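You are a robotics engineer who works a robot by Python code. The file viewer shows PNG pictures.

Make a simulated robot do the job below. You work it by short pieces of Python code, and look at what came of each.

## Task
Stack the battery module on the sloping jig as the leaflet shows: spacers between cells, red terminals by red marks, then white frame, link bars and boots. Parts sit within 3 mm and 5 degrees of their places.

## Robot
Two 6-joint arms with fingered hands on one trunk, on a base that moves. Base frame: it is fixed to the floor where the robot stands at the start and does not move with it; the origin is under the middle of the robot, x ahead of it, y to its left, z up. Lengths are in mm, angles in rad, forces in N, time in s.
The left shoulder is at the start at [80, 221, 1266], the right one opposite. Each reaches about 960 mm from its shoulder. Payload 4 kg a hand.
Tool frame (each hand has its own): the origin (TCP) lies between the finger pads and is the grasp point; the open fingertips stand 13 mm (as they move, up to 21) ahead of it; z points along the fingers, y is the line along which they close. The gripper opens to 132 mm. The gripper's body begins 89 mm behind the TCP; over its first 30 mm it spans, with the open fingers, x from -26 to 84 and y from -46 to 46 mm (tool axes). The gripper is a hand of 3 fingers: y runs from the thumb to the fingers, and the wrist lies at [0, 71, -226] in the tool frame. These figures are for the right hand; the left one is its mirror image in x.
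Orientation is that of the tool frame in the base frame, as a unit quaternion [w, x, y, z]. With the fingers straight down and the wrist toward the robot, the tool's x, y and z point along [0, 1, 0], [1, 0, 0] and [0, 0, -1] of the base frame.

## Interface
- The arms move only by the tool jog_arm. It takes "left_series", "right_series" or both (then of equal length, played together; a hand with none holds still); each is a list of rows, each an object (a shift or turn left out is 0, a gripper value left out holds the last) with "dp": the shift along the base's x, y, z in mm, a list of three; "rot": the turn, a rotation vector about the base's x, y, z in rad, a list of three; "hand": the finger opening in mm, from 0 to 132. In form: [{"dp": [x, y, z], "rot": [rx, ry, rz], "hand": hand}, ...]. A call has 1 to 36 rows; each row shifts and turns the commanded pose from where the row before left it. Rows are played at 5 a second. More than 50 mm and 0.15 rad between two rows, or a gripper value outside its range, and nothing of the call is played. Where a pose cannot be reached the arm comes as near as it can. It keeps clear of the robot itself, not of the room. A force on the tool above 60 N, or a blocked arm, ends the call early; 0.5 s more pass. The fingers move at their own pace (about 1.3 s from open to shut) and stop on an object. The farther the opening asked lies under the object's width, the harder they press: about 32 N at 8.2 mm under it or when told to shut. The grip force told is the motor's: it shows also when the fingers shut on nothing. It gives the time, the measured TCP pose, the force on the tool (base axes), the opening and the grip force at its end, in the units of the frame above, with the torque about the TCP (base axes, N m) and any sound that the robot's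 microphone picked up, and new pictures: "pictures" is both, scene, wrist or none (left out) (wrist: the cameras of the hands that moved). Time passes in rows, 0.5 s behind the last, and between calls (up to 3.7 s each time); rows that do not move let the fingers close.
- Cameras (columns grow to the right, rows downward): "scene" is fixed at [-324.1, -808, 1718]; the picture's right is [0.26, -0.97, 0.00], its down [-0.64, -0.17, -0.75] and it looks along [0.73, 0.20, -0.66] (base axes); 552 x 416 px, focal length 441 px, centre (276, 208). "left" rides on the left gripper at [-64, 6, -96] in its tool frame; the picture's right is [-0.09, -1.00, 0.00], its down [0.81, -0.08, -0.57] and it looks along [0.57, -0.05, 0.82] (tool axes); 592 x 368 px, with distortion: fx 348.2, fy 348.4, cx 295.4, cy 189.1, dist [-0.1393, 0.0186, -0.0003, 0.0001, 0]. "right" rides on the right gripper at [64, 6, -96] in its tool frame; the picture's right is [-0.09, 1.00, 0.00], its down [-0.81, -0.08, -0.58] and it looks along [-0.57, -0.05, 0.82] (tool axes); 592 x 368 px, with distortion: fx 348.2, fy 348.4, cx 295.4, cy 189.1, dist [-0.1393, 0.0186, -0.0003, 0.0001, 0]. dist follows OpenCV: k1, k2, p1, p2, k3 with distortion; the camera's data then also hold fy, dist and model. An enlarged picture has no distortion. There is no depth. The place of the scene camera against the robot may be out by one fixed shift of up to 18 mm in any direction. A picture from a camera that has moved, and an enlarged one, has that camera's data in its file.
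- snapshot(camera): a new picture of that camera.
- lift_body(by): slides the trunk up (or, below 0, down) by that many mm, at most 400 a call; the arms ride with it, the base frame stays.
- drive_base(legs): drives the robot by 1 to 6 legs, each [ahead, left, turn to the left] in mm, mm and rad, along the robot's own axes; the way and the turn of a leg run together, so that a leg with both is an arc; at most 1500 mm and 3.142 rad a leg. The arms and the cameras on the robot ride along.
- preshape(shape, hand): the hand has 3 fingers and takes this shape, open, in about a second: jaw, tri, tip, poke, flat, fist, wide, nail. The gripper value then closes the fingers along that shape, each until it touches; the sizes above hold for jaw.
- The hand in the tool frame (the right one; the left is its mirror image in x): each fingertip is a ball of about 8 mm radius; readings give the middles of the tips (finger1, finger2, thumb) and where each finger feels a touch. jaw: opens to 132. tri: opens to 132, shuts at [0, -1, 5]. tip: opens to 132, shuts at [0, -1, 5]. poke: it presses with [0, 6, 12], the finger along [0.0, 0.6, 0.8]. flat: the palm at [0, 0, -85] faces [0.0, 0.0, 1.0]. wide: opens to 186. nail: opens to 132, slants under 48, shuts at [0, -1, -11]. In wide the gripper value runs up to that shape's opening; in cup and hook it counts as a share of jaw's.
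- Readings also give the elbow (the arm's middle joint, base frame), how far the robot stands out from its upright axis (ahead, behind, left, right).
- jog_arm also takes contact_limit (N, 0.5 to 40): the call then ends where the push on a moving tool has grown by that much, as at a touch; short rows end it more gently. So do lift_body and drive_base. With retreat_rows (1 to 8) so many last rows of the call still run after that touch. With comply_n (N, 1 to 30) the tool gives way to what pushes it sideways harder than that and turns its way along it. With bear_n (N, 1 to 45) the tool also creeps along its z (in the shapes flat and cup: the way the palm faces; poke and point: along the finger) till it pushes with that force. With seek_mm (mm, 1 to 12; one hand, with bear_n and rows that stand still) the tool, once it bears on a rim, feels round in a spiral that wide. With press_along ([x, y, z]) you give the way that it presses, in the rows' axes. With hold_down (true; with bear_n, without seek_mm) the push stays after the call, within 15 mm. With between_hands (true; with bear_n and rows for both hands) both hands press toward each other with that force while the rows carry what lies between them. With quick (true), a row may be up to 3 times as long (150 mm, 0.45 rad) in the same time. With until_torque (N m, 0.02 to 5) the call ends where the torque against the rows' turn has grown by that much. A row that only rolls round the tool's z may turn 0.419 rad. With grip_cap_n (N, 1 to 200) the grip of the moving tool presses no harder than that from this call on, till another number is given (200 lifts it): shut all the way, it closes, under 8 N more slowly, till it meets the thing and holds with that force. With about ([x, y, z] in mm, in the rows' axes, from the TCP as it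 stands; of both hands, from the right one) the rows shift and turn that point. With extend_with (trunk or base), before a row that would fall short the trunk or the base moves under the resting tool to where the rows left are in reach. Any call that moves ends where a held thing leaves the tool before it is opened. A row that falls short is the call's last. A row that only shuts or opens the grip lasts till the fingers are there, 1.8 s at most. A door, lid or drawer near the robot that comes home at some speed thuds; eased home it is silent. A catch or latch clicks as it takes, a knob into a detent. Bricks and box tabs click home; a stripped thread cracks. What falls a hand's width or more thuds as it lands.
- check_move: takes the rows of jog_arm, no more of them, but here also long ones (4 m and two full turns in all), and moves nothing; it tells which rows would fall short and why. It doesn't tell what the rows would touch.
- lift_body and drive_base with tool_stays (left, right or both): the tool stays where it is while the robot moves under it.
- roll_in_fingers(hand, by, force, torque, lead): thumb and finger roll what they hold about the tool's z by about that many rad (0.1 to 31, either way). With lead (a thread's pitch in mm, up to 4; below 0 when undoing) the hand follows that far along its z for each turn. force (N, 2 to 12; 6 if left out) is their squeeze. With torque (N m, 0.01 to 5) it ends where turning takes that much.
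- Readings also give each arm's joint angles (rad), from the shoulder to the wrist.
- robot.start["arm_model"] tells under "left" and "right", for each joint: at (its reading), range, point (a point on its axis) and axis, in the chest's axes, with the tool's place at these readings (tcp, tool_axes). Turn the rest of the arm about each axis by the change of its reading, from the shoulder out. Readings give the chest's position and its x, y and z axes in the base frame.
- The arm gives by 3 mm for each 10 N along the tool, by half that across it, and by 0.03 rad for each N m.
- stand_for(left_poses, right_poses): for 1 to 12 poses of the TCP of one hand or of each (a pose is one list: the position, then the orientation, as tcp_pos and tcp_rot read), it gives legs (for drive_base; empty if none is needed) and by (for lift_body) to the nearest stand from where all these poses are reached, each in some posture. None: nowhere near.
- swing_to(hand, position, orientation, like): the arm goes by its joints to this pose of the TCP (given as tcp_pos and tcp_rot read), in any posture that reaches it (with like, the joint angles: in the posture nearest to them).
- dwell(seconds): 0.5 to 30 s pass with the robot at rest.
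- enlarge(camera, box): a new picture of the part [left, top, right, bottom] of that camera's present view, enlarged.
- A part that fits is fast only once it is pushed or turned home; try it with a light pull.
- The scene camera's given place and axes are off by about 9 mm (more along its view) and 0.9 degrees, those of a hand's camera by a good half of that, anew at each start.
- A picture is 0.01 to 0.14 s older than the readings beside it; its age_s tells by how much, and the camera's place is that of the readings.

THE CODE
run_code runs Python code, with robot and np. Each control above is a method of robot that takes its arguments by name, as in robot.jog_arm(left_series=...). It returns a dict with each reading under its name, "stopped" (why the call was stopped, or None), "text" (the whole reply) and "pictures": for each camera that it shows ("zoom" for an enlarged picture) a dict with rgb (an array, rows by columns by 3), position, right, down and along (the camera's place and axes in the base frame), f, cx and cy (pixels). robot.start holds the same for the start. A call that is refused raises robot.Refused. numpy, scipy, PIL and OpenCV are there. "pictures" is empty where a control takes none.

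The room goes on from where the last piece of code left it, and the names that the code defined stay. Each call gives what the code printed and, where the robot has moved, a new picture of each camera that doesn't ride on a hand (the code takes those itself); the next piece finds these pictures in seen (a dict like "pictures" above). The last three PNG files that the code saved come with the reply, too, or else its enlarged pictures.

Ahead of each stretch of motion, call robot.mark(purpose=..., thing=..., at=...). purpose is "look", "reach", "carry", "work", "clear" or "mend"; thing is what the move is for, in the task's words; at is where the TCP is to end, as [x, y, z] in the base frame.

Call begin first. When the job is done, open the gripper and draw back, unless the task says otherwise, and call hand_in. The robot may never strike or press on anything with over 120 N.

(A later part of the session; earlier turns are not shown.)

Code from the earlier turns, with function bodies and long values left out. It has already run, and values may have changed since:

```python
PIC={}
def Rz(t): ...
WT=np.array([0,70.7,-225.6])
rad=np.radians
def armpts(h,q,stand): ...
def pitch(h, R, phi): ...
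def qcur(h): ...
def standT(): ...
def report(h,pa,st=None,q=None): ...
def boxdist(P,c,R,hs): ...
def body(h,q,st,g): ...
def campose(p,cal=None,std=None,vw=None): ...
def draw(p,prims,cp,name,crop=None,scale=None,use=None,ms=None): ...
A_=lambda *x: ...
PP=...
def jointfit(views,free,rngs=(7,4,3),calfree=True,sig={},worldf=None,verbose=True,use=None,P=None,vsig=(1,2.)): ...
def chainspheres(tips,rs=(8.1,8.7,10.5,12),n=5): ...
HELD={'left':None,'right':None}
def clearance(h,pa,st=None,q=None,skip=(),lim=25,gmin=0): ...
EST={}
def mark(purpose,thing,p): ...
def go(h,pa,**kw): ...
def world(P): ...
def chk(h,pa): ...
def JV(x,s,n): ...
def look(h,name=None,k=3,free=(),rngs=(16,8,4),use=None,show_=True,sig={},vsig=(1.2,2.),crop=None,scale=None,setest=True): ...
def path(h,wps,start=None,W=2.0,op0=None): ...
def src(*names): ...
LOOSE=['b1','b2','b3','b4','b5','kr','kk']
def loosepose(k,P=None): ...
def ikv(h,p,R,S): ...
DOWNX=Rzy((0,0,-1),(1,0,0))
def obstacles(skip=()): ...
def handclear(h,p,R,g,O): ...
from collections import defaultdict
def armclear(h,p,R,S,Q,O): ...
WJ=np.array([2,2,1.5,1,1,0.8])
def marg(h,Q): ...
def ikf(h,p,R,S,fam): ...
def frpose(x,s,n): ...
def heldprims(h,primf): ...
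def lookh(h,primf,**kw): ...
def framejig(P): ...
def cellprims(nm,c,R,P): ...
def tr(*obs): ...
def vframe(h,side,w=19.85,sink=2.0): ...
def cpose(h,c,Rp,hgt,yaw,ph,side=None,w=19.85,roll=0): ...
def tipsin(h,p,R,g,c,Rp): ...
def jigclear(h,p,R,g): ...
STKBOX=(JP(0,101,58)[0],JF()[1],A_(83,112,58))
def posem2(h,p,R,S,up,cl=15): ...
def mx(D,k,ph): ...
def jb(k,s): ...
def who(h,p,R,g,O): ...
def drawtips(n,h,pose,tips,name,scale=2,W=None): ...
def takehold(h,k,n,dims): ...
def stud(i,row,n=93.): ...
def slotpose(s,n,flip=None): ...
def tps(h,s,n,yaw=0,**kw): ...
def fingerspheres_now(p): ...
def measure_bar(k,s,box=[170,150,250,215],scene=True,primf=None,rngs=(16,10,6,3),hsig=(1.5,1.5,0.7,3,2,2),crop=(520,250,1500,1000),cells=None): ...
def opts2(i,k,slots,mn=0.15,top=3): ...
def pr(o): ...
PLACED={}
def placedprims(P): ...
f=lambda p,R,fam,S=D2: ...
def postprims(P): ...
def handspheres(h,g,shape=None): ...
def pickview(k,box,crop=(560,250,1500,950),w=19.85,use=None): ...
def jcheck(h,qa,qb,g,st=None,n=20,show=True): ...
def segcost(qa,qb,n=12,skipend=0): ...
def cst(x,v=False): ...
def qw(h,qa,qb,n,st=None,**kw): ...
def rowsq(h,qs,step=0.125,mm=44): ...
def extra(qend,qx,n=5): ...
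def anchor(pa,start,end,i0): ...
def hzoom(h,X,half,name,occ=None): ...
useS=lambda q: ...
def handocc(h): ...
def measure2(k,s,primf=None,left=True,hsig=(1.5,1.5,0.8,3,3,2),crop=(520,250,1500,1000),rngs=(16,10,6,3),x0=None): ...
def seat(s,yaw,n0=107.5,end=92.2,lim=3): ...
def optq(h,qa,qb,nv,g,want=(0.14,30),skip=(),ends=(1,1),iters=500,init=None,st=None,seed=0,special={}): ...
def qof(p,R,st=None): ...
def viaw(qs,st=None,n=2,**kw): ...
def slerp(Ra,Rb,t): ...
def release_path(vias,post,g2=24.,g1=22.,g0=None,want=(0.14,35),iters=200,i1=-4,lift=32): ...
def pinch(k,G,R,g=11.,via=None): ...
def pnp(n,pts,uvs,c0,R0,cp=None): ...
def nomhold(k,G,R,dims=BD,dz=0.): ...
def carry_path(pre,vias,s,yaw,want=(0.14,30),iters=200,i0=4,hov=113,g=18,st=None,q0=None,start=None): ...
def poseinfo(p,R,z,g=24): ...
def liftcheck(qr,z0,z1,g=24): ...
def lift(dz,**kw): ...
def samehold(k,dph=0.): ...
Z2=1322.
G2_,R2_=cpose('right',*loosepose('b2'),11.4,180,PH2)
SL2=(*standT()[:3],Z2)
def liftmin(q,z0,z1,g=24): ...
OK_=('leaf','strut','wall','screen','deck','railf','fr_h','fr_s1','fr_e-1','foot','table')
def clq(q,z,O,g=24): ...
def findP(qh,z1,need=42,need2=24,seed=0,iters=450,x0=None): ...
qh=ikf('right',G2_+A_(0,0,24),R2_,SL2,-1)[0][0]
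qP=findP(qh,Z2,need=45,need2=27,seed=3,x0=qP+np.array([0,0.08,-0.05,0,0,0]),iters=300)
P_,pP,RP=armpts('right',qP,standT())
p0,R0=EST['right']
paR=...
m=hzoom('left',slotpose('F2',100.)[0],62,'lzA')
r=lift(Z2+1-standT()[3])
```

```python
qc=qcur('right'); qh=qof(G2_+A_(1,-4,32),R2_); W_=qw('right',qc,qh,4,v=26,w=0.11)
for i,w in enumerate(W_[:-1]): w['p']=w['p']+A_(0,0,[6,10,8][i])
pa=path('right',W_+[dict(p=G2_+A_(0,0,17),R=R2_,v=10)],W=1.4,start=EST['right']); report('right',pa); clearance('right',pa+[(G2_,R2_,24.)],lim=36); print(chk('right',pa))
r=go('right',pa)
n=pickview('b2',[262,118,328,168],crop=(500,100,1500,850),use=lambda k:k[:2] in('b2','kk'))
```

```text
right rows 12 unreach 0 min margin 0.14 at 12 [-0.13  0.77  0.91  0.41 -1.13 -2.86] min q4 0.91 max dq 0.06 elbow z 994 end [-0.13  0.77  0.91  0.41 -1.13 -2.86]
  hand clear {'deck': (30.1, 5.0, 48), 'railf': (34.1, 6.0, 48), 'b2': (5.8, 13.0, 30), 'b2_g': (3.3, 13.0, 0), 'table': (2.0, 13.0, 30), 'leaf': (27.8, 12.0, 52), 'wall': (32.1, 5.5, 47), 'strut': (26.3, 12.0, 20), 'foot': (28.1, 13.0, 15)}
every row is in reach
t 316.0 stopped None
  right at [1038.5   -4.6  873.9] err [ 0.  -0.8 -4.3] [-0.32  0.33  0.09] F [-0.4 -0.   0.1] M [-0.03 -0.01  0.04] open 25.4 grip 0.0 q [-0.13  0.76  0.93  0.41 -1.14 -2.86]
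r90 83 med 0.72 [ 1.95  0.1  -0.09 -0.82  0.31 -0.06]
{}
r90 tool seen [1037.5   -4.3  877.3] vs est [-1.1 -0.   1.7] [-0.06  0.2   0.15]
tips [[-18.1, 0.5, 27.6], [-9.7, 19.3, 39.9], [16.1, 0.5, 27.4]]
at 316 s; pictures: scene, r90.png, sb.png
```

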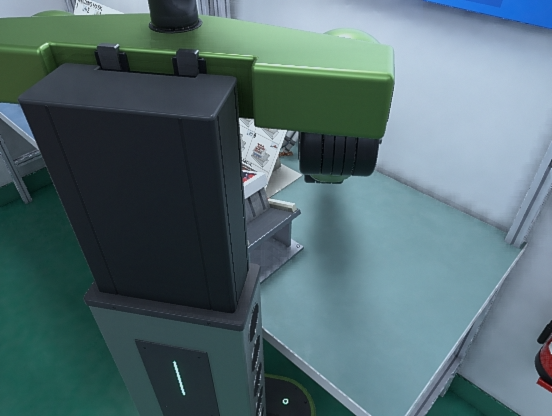

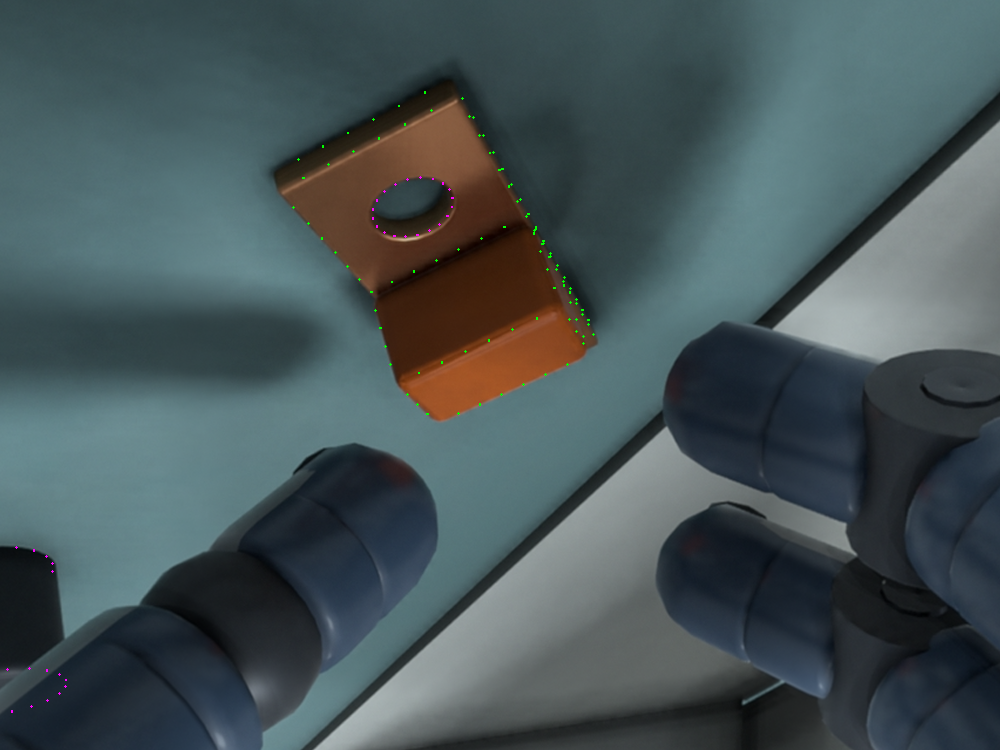

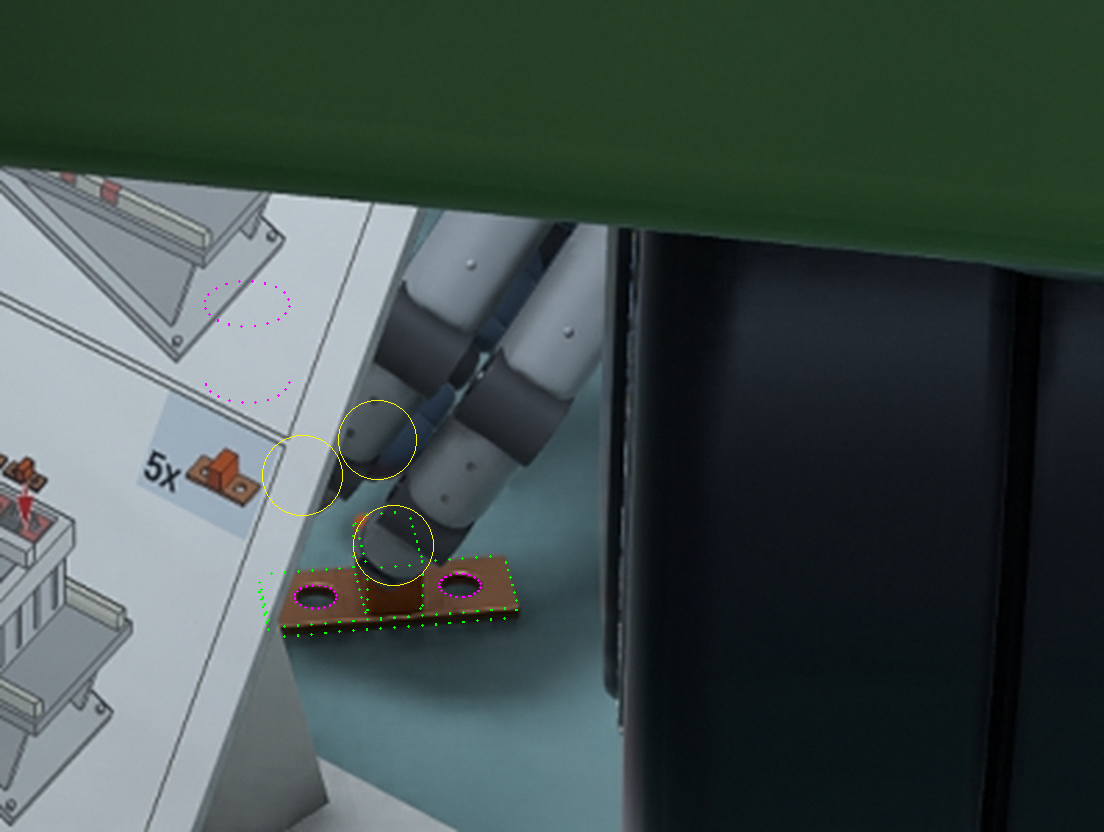

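```python
r=pinch('b2',G2_,R2_,g=10.3)
n=look('right',use=lambda k:k[:2] in('kk',),rngs=(6,3),crop=(500,100,1500,850),scale=1,setest=False,vsig=(1,1))
```

```text
t 317.2 stopped None
  right at [1039.9   -2.9  859.3] err [ 1.4  1.  -1.9] [ 0.05 -0.14  0.08] F [-0.1  0.3  1.9] M [ 0.03 -0.04  0.03] open 25.4 grip 0.0 q [-0.13  0.76  0.88  0.42 -1.09 -2.89]
  > right_touch: [-, -, [4.0, -22.9, 13.4]]
t 318.5 stopped None
  right at [1039.4   -3.5  857.8] err [ 1.   0.3 -3.4] [-0.08 -0.22  0.1 ] F [ 0.1 -0.3  0.5] M [ 0.01 -0.02  0.01] open 15.4 grip 7.3 q [-0.13  0.76  0.88  0.42 -1.09 -2.89]
  > left_mean force: [-0.06, -0.02, 0.13]
  > right_mean force: [0.31, 0.1, 0.87]
  > right_touch: [[8.6, 10.3, 4.0], -, [3.3, -7.5, 2.4]]
[[12.2, 16.1, 4.2], [-12.3, 9.3, 3.2], [-0.6, -15.8, 3.5]]
r91 5 med 0.34 [ 0.81 -0.78  0.51  0.12  0.15  0.02]
{}
r91 tool seen [1038.7   -1.7  859.8] vs est [ 0.3  2.1 -1.4] [ 0.14 -0.13  0.11]
at 319 s; pictures: scene, r91.png
```

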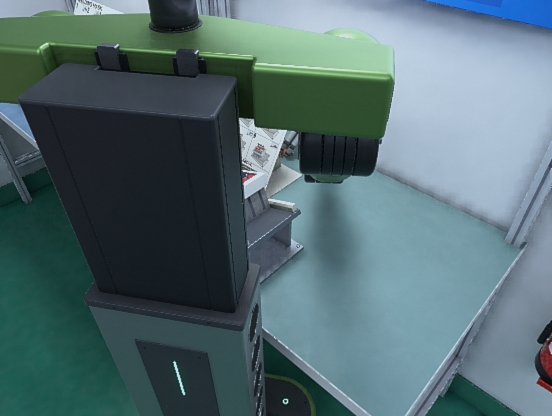

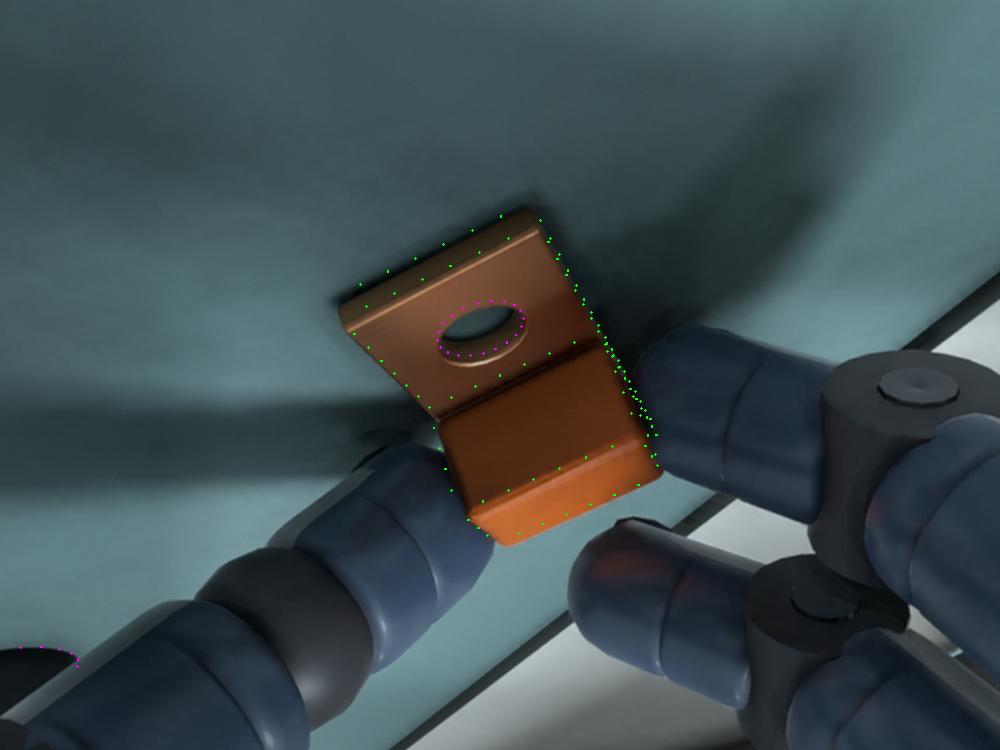

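```python
nomhold('b2',G2_-A_(0,0,1.3),R2_)
p0,R0=EST['right']; qa=qof(p0+A_(1,-4,32),R0); W_=qw('right',qa,qP,4,v=28,w=0.12)
pa=path('right',[dict(p=p0+A_(0,0,10),v=9),dict(p=p0+A_(1,-4,32),v=20)]+W_,W=1.5,start=EST['right']); report('right',pa); clearance('right',pa,lim=33,gmin=18)
mark('carry','link bar',tps('right','F3',93,0)['p']); r=go('right',pa); assert r['right_gripper_force']>2
liftcheck(qcur('right'),standT()[3],1576.5,18)
r=lift(1576.5-standT()[3]); print(r['right_gripper_force'],r['right_fingertips'])
p0,R0=EST['right']; Re=tps('right','F3',113,0)['R']
paR=carry_path([],[dict(p=A_(930,-170,1175),R=slerp(R0,Re,0.3)),dict(p=A_(790,-185,1125),R=slerp(R0,Re,0.75))],'F3',0,i0=0,want=(0.14,32))
```

```text
right rows 12 unreach 0 min margin 0.11 at 0 [-0.13  0.77  0.85  0.42 -1.08 -2.89] min q4 0.85 max dq 0.06 elbow z 996 end [ 0.16  0.41  1.37  0.87 -1.16 -2.38]
  hand clear {'deck': (31.1, 7.5, 48), 'table': (1.4, 0.0, 30), 'leaf': (29.4, 2.0, 52), 'wall': (30.1, 7.0, 47), 'strut': (27.3, 0.0, 20), 'foot': (29.1, 0.0, 15)}
  part clear {'table': (0.0, 0.0), 'foot': (26.7, 0.0)}
t 322.3 stopped None
  right at [1044.6  -99.7  940.6] err [ 1.9 -0.9 -0.2] [-0.18  0.06 -0.08] F [ 0.7 -0.7  0.4] M [-0.03  0.01 -0.01] open 12.5 grip 4.2 q [ 0.16  0.41  1.39  0.87 -1.16 -2.38]
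  > right_touch: [[8.7, 10.0, 4.5], -, [2.6, -8.6, 3.9]]
lift clear [((41, 1576), ('r', 'screen')), ((43, 1324), ('r', 'wall')), ((45, 1324), ('r', 'deck')), ((50, 1324), ('r', 'table')), ((51, 1461), ('r', 'leaf')), ((52, 1324), ('r', 'strut'))]
t 326.0 None [ 414.29 -371.36    0.56 1576.7 ]
left [ 734.7  226.8 1224.4] vs [ 1.8 -0.9 -1.4] F [-0.4 -0.   0. ]
right [1044.5  -99.  1190.8] vs [ 0.6  0.3 -2.1] F [ 0.   0.1 -0.3]
4.9 [[12.2, 16.1, 4.2], [-12.3, 9.4, 4.2], [0.3, -16.0, 3.5]]
opt (np.float64(0.16630011838281034), np.float64(40.03867686986369)) [[ -3.  19. -10.  -0.  -0.   0.]
 [  4.  13. -10.   0.   0.   0.]]
right rows 15 unreach 0 min margin 0.17 at 13 [-0.88 -0.09  2.06 -0.63 -1.84 -1.51] min q4 1.37 max dq 0.18 elbow z 1200 end [-0.88 -0.11  2.04 -0.63 -1.82 -1.49]
  hand clear {'c2_sr': (19.7, 15.0, 30), 'fr_s1': (18.6, 15.0, 30), 'fr_h': (16.3, 15.0, 2)}
  part clear {'c1_sr': (19.0, 15.0), 'c6_sk': (12.3, 15.0), 'c2_sr': (12.3, 15.0), 'fr_l-1': (17.7, 15.0), 'b1': (19.2, 15.0)}
every row is in reach 177
[1044.  -99. 1192.] [1034. -104. 1189.] [1005. -116. 1183.] [ 970. -132. 1175.] [ 935. -146. 1166.] [ 901. -155. 1155.] [ 869. -160. 1143.] [ 836. -165. 1131.] [ 804. -169. 1118.] [ 777. -169. 1107.] [ 752. -166. 1097.] [ 728. -162. 1087.] [ 706. -159. 1077.] [ 695. -159. 1067.] [ 695. -162. 1058.] [ 695. -163. 1055.]
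at 326 s; pictures: scene
```

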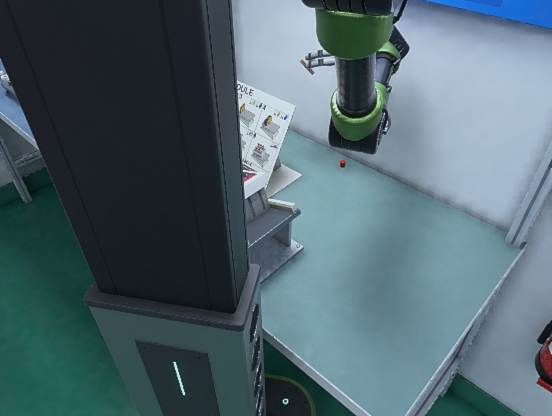

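```python
r=go('right',paR); print(r['right_fingertips'])
n=measure2('b2','F3',rngs=(24,14,8,5,3),hsig=(1.5,1.5,1.2,4,3,3),crop=(450,100,1500,900))
```

```text
t 330.4 stopped None
  right at [ 696.5 -161.9 1054.1] err [ 1.9  1.4 -1.3] [-0.05  0.23 -0.07] F [-0.6 -0.2 -0.1] M [-0.01 -0.05 -0.02] open 11.6 grip 2.7 q [-0.88 -0.12  2.05 -0.63 -1.82 -1.49]
  > right_touch: [[8.5, 10.4, 5.9], -, [3.5, -9.2, 4.1]]
[[12.1, 16.4, 6.3], [-11.7, 10.0, 5.2], [0.3, -16.0, 3.5]]
r92 195 med 1.16 [-0.26 -1.71  0.07 -5.91  2.34 -3.55]
{}
r92 tool seen [ 695.2 -161.8 1056. ] vs est [-0.5  0.7  1.3] [ 0.31 -0.19  0.07]
lz93 338 med 0.59 [-0.36  0.83  0.44  0.33 -0.21  1.  ]
{}
fit [(101, 0.79), (94, 0.39)] [-1.59 -0.15 -1.05  0.16 -1.48 -0.49]
OFF slot: x -0.58 s -1.19 height 20.02 rot [ 0.46 -1.69 -0.5 ]
at 330 s; pictures: scene, r92.png, lz93.png
```

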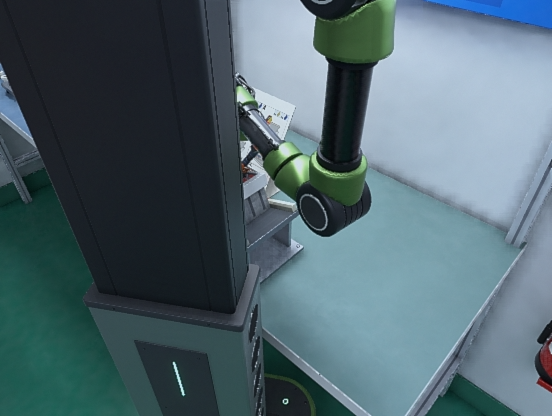

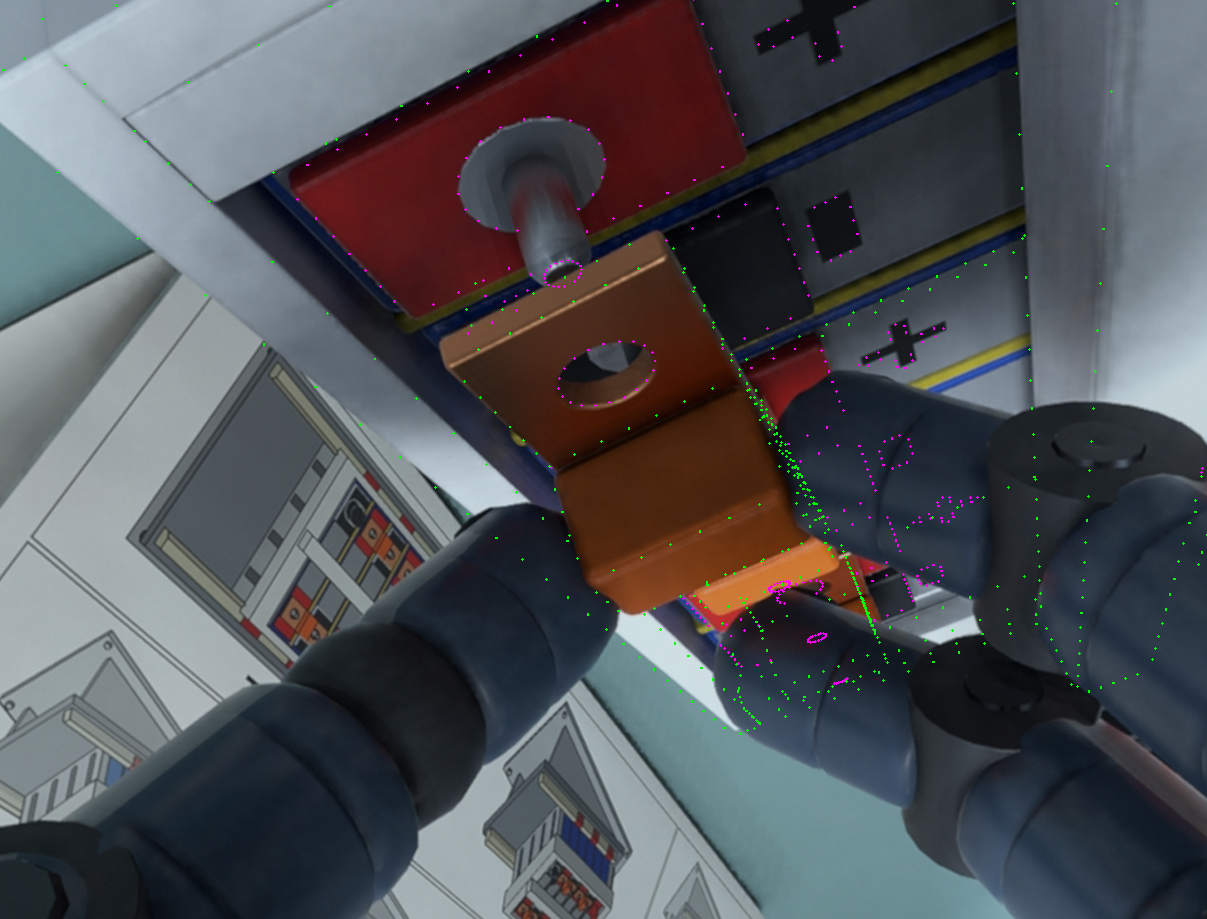

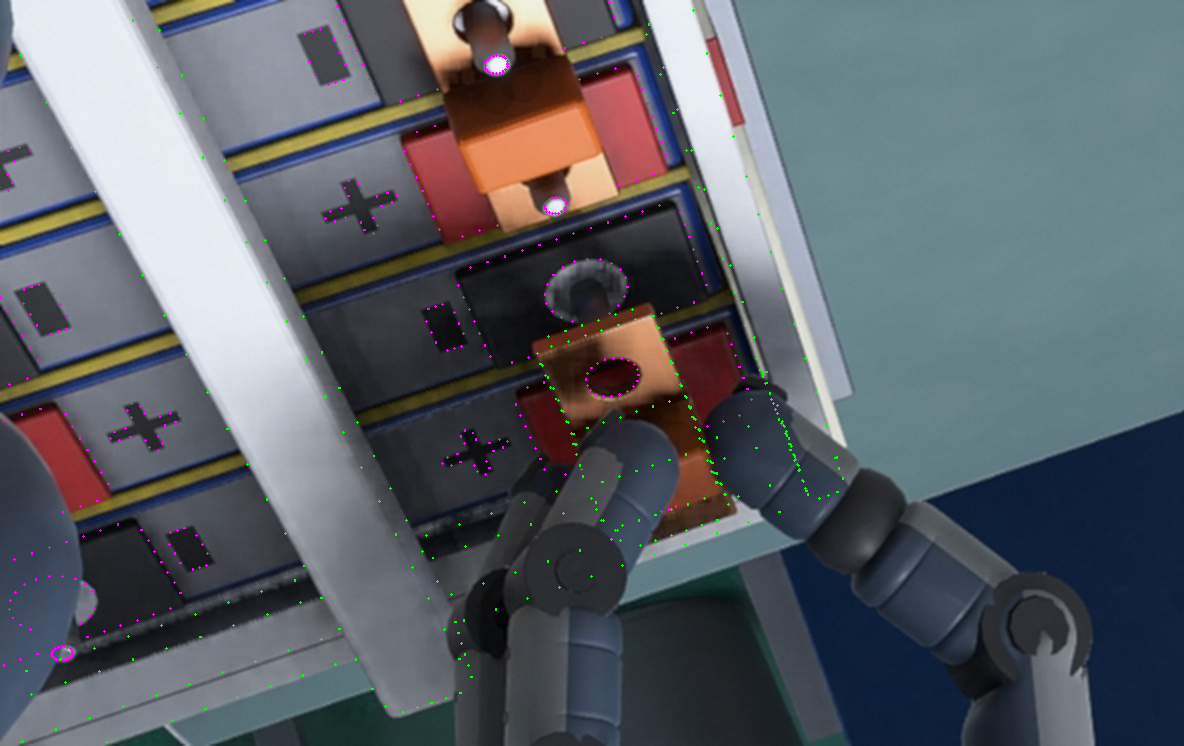

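```python
r=seat('F3',0); n=measure2('b2','F3',crop=(450,100,1500,900))
```

```text
right rows 7 unreach 0 min margin 0.20 at 0 [-0.88 -0.11  2.04 -0.63 -1.81 -1.49] min q4 2.01 max dq 0.02 elbow z 1199 end [-0.85 -0.14  2.01 -0.59 -1.77 -1.48]
t 332.8 stopped stopped in row 7 (right hand): the force on the tool changed by as much as was asked; the commanded pose now lies on the row's line, as far along as the tool got
  right at [ 697.  -171.9 1037.2] err [ 0.7 -1.7  0.5] [-0.69  0.    0.03] F [ 0.7  1.6 -0.7] M [-0.01  0.02 -0.04] open 11.5 grip 6.2 q [-0.86 -0.14  2.02 -0.59 -1.78 -1.48]
  > right_touch: [[8.8, 11.1, 4.1], -, [3.4, -8.4, 4.2]]
[[12.1, 16.4, 6.3], [-12.3, 8.3, 3.8], [0.3, -15.3, 4.5]]
r94 81 med 0.76 [ 1.95 -1.06  0.82  1.89 -1.91  1.28]
{}
r94 tool seen [ 696.1 -171.6 1037.9] vs est [-0.8  0.3  0.7] [-0.09 -0.03 -0.05]
lz95 325 med 0.64 [-0.38  0.69  1.29  0.59 -0.52  0.09]
{}
fit [(91, 1.1), (88, 0.39)] [-0.46  0.67  0.78  0.61 -1.3   0.91]
OFF slot: x -0.45 s 1.23 height 0.61 rot [-0.16 -1.29  0.88]
at 333 s; pictures: scene, r94.png, lz95.png
```

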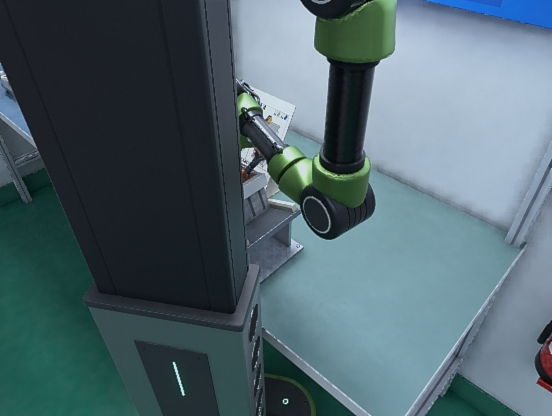

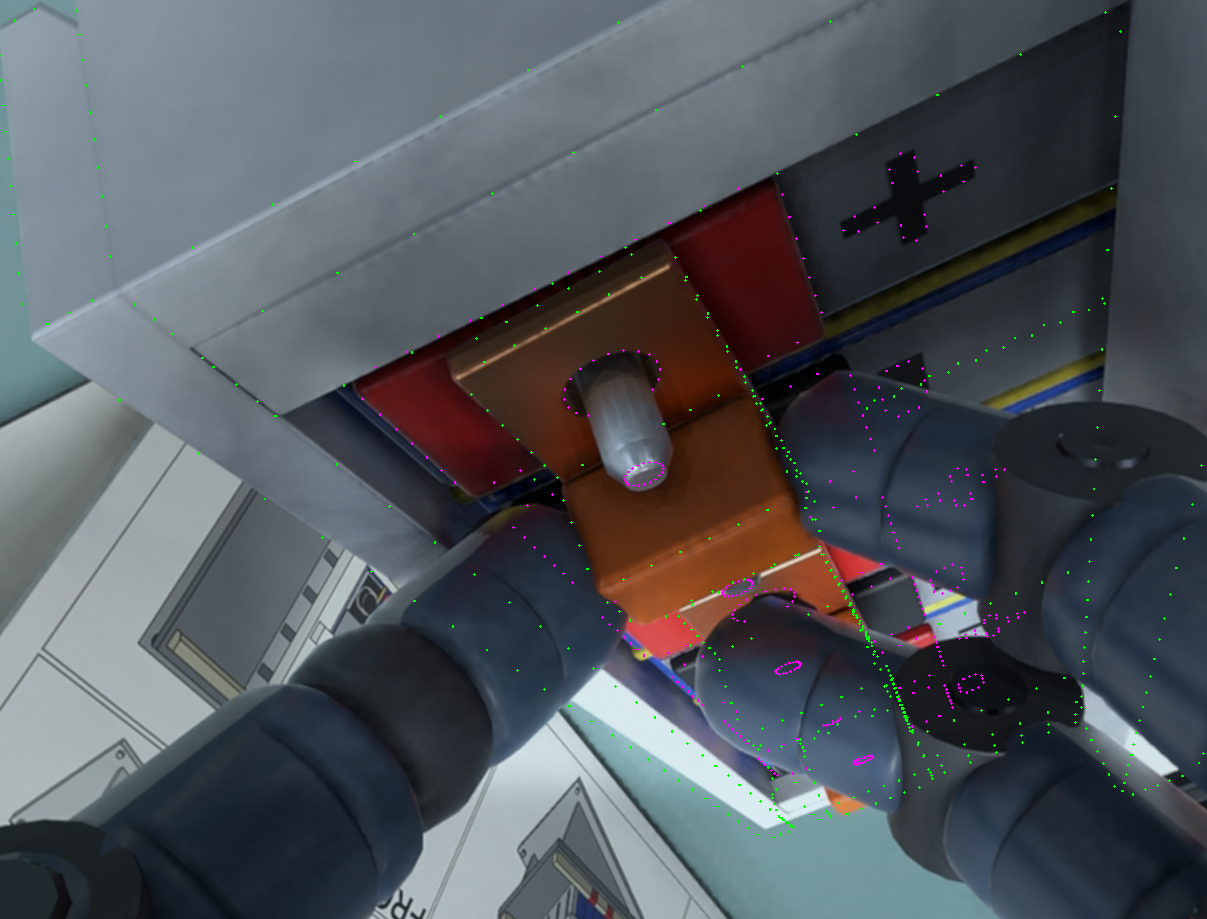

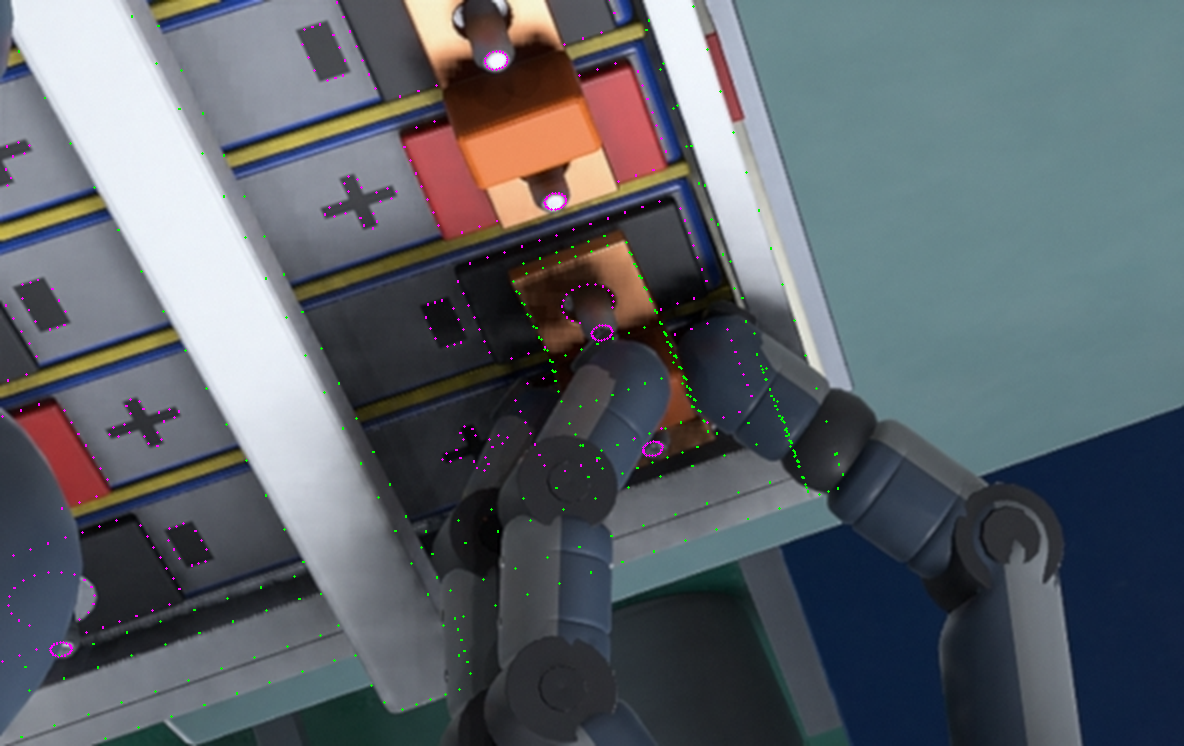

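```python
PLACED['b2']='F3'; HB=HELD['right']; HELD['right']=None
Wd=world(PP); JO=[v[:3] for k,v in Wd.items() if k.startswith('fr_') or (k[:2] in PLACED and v[3]=='box') or (k[0]=='c' and k.endswith(('_sr','_sk')))]
def tipspheres(h,tips):
    C,r=chainspheres(tips); nails=np.array([A_(*t)+A_(sx,np.sign(t[1])*1.5,8.5) for t in tips for sx in(-3.5,3.5)]); return np.vstack([C,nails,[[0,0,-123.],[70,6,-114.],[0,26,-172.],WT]]),np.r_[r,np.full(6,2.2),44,22,48,60]
def jigcl(p,R,k,g=19.):
    c,r=tipspheres('right',[(12,g/2+8,5),(-12,g/2+8,5),(0,-g/2-9,4.)]); c=c@R.T+p; own=slotpose(k,99.)[0]
    return min((boxdist(c,*o)-r).min() for o in JO if np.linalg.norm(o[0]-own)>4)
def bpose(c,Rp,hgt,yaw,ph,three=False):
    if not three: return cpose('right',c,Rp,hgt,yaw,ph,w=18.1)
    R=Rp@Rz(rad(yaw))@pitch('right',DOWNX,rad(ph)); return c+Rp@A_(0,0,hgt)-R@A_(0,1.9,4.6),R
O=obstacles(LOOSE); b0=standT()[:3]; ZZ=np.arange(1290,1577,22.); SS=np.array([(*b0,z) for z in ZZ]); OAA=[O[k] for k in('leaf','strut','deck','railf')]+[STKBOX]; OSS=[O[k] for k in('leaf','wall','strut')]
def pm(p,R,up,cl=22):
    Q,m=ikv('right',p,R,SS); Q2,m2=ikv('right',p+up,R,SS); m=np.minimum(m,m2); m[np.abs(Q-Q2).max(1)>1.5]=-1
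    return np.minimum(m,0.15+(armclear('right',p,R,SS,Q,OAA)-cl)/150),Q
qnow=qcur('right'); RES={}
for k in('kr','kk'):
    out=[]
    for three,phs in((True,(-15,-8,0,8,15)),(False,(-55,-45,-35,35,40,45,50,55,60))):
        for ph in phs:
            pk=[];pl=[]
            for yw in range(0,360,10):
                p,R=bpose(*loosepose(k),13,yw,ph,three)
                if handclear('right',p,R,26,OSS)>=16:
                    m,Q=pm(p,R,A_(0,0,25)); ok=np.where(m>=0.13)[0]
                    if len(ok): pk.append((yw,ZZ[ok.max()],Q[ok.max()],m[ok.max()]))
                p,R=bpose(*slotpose(k,93.),13,yw,ph,three); cl=jigcl(p,R,k,19. if not three else 16.)
                if cl>=-0.8:
                    m,Q=pm(p,R,JV(0,0,25),cl=10); ok=np.where(m>=0.13)[0]
                    if len(ok): pl.append((yw,ZZ[ok],Q[ok],m[ok],cl))
            for a in pk:
                for b in pl:
                    j=np.abs(b[1]-a[1]).argmin(); dz=abs(b[1][j]-a[1])
                    out.append((np.abs(a[2]-b[2][j])@WJ+dz/100+(1 if dz>0 else 0),three,ph,a[0],int(a[1]),a[2].round(1),round(a[3],2),b[0],int(b[1][j]),b[2][j].round(1),round(b[3][j],2),round(b[4],1)))
    out.sort(key=lambda x:x[0]); RES[k]=out; print(k,len(out)); cnt=defaultdict(int)
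    for o in out:
        cnt[o[1:3]]+=1
        if cnt[o[1:3]]<=2: print('  %.1f'%o[0],*o[1:])
HELD['right']=HB; print(qnow)
```

```text
kr 1075
  4.2 False -55 170 1532 [ 0.2  0.4  0.7  0.5 -0.3 -2.3] 0.15 270 1532 [-0.7  0.3  1.2  0.6 -1.5 -2.7] 0.28 0.3
  4.4 True 15 200 1510 [-0.1  0.6  0.6 -0.7 -0.7 -2.5] 0.16 210 1510 [-1.2  0.6  1.1 -0.7 -1.8 -2.3] 0.13 -0.7
  4.5 True 15 200 1510 [-0.1  0.6  0.6 -0.7 -0.7 -2.5] 0.16 220 1510 [-1.2  0.5  1.2 -0.7 -1.8 -2.4] 0.2 -0.8
  5.0 False 35 240 1532 [-0.1  0.5  0.7 -0.1 -0.5  2.3] 0.17 290 1532 [-1.2  0.2  1.5 -0.1 -1.5  2.4] 0.46 0.6
  5.0 False 35 260 1554 [-0.1  0.5  0.7  0.4 -0.6  1.5] 0.25 340 1554 [-1.   0.1  1.6  0.5 -1.6  1.5] 0.31 1.5
  5.1 False -55 160 1532 [ 0.1  0.3  0.9 -0.1 -0.3 -1.6] 0.15 270 1532 [-0.7  0.3  1.2  0.6 -1.5 -2.7] 0.28 0.3
  5.1 False -45 170 1554 [ 0.1  0.4  0.7  0.  -0.3 -1.9] 0.19 270 1554 [-0.7  0.3  1.3  0.5 -1.4 -2.7] 0.26 0.3
  5.1 False 60 270 1510 [-0.1  0.2  1.   0.3 -0.3  1.3] 0.16 340 1510 [-1.1 -0.1  1.9  0.3 -1.3  1.3] 0.55 0.6
  5.1 False 55 270 1532 [-0.1  0.3  0.9  0.4 -0.3  1.2] 0.2 350 1532 [-1.  -0.1  1.9  0.5 -1.5  1.1] 0.48 0.9
  5.1 False 50 280 1576 [-0.   0.4  0.6  1.  -0.4  0.5] 0.19 20 1576 [-0.8  0.1  1.5  0.8 -1.8  0.6] 0.14 1.6
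  5.1 False 60 260 1510 [-0.2  0.3  0.9 -0.4 -0.3  2.1] 0.14 280 1510 [-1.4  0.2  1.4 -0.6 -1.4  2.5] 0.45 -0.2
  5.1 False 40 280 1576 [ 0.   0.5  0.6  0.8 -0.6  0.8] 0.18 10 1576 [-0.9  0.2  1.5  0.7 -1.8  0.9] 0.14 1.3
  5.1 False 40 270 1576 [-0.   0.5  0.6  0.7 -0.5  1.1] 0.17 10 1576 [-0.9  0.2  1.5  0.7 -1.8  0.9] 0.14 1.3
  5.1 False 50 270 1554 [-0.1  0.3  0.8  0.6 -0.4  1.1] 0.23 0 1554 [-0.9  0.   1.7  0.6 -1.6  1. ] 0.34 1.0
  5.2 False -45 170 1554 [ 0.1  0.4  0.7  0.  -0.3 -1.9] 0.19 260 1554 [-0.8  0.3  1.4  0.4 -1.4 -2.6] 0.43 0.1
  5.2 False 45 270 1576 [-0.1  0.4  0.6  0.7 -0.4  1. ] 0.18 10 1576 [-0.8  0.1  1.6  0.7 -1.8  0.8] 0.2 1.2
  5.2 False 55 270 1532 [-0.1  0.3  0.9  0.4 -0.3  1.2] 0.2 0 1532 [-0.9 -0.   1.8  0.6 -1.6  0.9] 0.37 0.9
  5.2 False 45 280 1576 [ 0.   0.4  0.6  0.9 -0.5  0.7] 0.2 10 1576 [-0.8  0.1  1.6  0.7 -1.8  0.8] 0.2 1.2
  5.3 True -15 140 1532 [-0.1  0.6  0.6 -0.8 -1.  -1.3] 0.21 190 1532 [-1.1  0.3  1.5 -0.7 -1.8 -1.8] 0.17 0.8
  5.3 True 0 150 1488 [-0.1  0.7  0.6 -0.7 -1.1 -1.7] 0.16 210 1488 [-1.1  0.4  1.4 -0.6 -1.8 -2.3] 0.13 -0.7
  5.3 True -15 160 1554 [-0.   0.6  0.6 -0.7 -0.6 -1.6] 0.17 190 1554 [-1.1  0.3  1.4 -0.7 -1.7 -1.8] 0.22 0.8
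  5.4 False -35 170 1554 [ 0.1  0.5  0.7 -0.3 -0.5 -1.7] 0.22 270 1554 [-0.8  0.3  1.3  0.3 -1.4 -2.7] 0.27 0.3
  5.4 False -35 170 1554 [ 0.1  0.5  0.7 -0.3 -0.5 -1.7] 0.22 240 1554 [-0.9  0.2  1.6 -0.  -1.4 -2.2] 0.51 0.6
  5.9 True 0 140 1466 [-0.1  0.7  0.6 -0.7 -1.2 -1.6] 0.18 240 1466 [-1.1  0.4  1.6 -0.4 -1.7 -2.7] 0.25 -0.6
  6.0 True -8 150 1510 [-0.1  0.6  0.7 -0.7 -1.  -1.6] 0.24 190 1554 [-1.1  0.4  1.3 -0.7 -1.8 -1.8] 0.17 1.0
  6.3 True -8 140 1510 [-0.1  0.6  0.6 -0.8 -1.1 -1.4] 0.18 190 1554 [-1.1  0.4  1.3 -0.7 -1.8 -1.8] 0.17 1.0
kk 49
  9.9 False 60 340 1334 [-0.1  0.8  0.7  0.9 -1.3  0.1] 0.21 10 1532 [-0.7 -0.4  2.3  0.8 -1.8  0.7] 0.14 1.5
  10.1 False 55 340 1334 [-0.1  0.8  0.6  0.9 -1.3  0.2] 0.19 10 1576 [-0.7 -0.3  2.1  0.7 -1.8  0.7] 0.16 1.7
  10.3 False 60 340 1334 [-0.1  0.8  0.7  0.9 -1.3  0.1] 0.21 0 1510 [-0.8 -0.4  2.4  0.7 -1.7  0.9] 0.17 1.4
  10.3 False 55 340 1334 [-0.1  0.8  0.6  0.9 -1.3  0.2] 0.19 0 1510 [-0.8 -0.4  2.3  0.7 -1.8  1. ] 0.16 1.7
  10.5 False 50 340 1312 [-0.2  0.8  0.7  0.8 -1.4  0.3] 0.15 0 1554 [-0.8 -0.3  2.2  0.7 -1.8  1. ] 0.18 1.7
  10.7 False 50 340 1312 [-0.2  0.8  0.7  0.8 -1.4  0.3] 0.15 350 1510 [-0.9 -0.3  2.4  0.5 -1.8  1.3] 0.18 1.8
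  13.4 False -55 190 1356 [-0.2  0.8  0.6  0.3 -0.6 -2.1] 0.14 170 1576 [-1.4 -0.3  2.1 -0.7 -1.8 -0.7] 0.13 2.3
  14.4 False -55 200 1312 [-0.1  0.8  0.6  0.5 -0.7 -2.4] 0.2 170 1576 [-1.4 -0.3  2.1 -0.7 -1.8 -0.7] 0.13 2.3
[-0.86 -0.14  2.02 -0.59 -1.78 -1.48]
at 333 s; pictures: none, as the robot has not moved
```

```python
print(PP['kr_a'],PP['kr_b'],PP['kk_a'],PP['kk_b'],PP['k_r'],PP['k_h'],PP['zt'])
print(standT(), qcur('right').round(2), EST['right'][0].round(1))
s=robot.snapshot(camera='scene')
from PIL import Image
Image.fromarray(s['pictures']['scene']['rgb']).resize((1104,832),Image.LANCZOS).save('sc.png')
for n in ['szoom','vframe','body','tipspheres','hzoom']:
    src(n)
print({k:(np.round(v[0]),np.round(v[2])) for k,v in obstacles().items()})
```

```text
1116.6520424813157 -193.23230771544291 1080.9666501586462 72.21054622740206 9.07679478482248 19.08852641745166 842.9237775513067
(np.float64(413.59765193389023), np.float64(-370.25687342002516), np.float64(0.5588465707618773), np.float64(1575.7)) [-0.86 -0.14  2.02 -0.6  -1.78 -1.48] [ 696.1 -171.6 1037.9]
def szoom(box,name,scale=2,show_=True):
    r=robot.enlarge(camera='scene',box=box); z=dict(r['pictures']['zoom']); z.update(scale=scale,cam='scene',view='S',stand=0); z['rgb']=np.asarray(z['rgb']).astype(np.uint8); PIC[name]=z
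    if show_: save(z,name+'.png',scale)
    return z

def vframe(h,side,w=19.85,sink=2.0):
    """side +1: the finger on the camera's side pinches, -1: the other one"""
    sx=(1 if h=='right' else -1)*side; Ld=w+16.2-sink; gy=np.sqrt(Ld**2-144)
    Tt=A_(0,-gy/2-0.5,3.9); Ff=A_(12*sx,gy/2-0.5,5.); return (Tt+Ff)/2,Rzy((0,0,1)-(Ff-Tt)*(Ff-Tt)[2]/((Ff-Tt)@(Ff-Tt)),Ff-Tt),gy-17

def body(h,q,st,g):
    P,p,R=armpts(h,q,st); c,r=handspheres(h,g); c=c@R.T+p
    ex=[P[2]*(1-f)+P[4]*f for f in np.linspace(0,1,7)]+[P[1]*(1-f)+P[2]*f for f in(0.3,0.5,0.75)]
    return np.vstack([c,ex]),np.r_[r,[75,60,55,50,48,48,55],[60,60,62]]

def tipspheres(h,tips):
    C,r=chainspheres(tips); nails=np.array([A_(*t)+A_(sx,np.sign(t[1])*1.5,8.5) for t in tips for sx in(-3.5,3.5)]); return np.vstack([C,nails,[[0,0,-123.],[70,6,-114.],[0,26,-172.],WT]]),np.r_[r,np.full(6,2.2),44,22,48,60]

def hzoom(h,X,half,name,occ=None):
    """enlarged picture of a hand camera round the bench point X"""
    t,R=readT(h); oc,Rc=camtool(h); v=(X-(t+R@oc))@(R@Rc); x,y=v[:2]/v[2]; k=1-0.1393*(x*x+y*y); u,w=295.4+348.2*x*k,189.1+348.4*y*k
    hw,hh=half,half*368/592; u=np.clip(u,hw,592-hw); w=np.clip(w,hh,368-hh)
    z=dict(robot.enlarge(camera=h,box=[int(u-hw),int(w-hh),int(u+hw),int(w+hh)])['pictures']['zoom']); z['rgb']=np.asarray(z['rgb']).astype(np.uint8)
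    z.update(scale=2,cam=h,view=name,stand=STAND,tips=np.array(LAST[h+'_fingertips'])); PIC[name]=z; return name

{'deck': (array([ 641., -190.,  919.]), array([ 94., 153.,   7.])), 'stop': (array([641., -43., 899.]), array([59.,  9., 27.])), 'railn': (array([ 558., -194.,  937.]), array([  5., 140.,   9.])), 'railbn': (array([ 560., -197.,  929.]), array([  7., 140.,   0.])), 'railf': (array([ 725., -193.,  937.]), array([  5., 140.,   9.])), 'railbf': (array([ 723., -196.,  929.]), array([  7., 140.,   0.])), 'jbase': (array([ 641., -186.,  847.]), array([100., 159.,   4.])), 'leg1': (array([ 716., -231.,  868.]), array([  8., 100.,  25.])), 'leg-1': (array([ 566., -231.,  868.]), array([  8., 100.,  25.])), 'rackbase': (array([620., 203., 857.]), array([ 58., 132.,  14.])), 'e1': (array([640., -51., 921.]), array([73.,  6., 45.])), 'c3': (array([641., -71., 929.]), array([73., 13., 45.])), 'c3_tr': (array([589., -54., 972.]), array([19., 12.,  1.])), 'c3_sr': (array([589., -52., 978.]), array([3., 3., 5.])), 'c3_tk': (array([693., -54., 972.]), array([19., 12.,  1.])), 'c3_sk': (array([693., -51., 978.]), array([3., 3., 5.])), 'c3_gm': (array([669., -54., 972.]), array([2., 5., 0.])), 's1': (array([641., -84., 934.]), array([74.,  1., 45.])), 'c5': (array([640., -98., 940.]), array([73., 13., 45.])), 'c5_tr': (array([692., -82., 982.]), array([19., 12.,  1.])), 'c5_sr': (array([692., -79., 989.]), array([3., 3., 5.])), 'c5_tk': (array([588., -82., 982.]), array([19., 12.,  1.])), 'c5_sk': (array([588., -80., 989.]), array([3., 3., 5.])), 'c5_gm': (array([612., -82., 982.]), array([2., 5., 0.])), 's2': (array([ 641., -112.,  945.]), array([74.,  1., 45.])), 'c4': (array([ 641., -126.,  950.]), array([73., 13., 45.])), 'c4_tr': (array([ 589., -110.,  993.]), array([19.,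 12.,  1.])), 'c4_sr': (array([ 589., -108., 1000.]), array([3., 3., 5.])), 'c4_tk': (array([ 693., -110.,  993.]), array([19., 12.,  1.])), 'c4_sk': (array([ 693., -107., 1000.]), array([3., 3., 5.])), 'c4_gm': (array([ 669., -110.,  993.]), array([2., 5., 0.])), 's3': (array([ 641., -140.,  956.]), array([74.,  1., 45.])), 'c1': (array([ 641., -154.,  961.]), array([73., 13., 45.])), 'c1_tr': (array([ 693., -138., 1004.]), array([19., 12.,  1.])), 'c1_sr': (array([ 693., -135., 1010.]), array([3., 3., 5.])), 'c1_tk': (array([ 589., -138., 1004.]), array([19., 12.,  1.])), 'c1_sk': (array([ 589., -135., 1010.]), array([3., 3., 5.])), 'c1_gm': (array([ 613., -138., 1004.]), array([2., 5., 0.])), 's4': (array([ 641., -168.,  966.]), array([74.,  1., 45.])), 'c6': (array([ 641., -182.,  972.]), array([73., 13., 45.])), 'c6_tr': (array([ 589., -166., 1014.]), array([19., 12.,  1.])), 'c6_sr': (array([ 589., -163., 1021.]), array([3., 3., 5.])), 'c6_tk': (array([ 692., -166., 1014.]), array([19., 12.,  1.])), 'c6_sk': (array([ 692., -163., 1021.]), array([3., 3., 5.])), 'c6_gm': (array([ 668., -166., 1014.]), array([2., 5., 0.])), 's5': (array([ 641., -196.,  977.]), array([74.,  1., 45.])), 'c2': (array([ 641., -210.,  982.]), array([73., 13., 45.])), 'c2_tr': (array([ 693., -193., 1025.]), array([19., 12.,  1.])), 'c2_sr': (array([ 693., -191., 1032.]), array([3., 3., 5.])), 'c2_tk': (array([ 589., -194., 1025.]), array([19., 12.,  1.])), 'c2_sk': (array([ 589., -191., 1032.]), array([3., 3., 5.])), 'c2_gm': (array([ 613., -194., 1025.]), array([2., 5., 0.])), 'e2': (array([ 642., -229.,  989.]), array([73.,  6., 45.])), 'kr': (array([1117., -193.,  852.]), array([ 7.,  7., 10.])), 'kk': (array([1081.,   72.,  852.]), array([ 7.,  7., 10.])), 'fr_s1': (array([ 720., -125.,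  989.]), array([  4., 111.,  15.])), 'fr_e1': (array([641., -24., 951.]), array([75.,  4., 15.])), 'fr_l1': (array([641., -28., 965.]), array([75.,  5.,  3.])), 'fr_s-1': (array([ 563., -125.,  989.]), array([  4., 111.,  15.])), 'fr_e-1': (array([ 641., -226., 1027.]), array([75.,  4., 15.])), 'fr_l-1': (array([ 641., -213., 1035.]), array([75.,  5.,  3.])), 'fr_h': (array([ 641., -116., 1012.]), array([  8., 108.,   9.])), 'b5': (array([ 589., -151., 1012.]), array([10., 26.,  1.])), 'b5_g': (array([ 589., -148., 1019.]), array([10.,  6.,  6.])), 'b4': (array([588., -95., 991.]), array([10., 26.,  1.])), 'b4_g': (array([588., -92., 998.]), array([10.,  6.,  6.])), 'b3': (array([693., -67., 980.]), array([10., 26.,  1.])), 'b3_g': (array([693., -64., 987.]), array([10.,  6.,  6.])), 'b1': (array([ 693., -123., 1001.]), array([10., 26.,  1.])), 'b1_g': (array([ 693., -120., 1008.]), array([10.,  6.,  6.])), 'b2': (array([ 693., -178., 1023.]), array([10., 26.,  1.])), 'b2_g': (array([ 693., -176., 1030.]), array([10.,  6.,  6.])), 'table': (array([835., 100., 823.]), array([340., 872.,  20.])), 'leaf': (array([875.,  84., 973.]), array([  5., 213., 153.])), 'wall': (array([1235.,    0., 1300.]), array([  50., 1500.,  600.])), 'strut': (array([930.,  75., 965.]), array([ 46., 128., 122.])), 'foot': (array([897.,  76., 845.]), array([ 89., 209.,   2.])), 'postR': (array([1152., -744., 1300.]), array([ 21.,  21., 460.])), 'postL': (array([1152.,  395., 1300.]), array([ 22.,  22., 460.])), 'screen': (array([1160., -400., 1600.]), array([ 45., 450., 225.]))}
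at 333 s; pictures: sc.png
```

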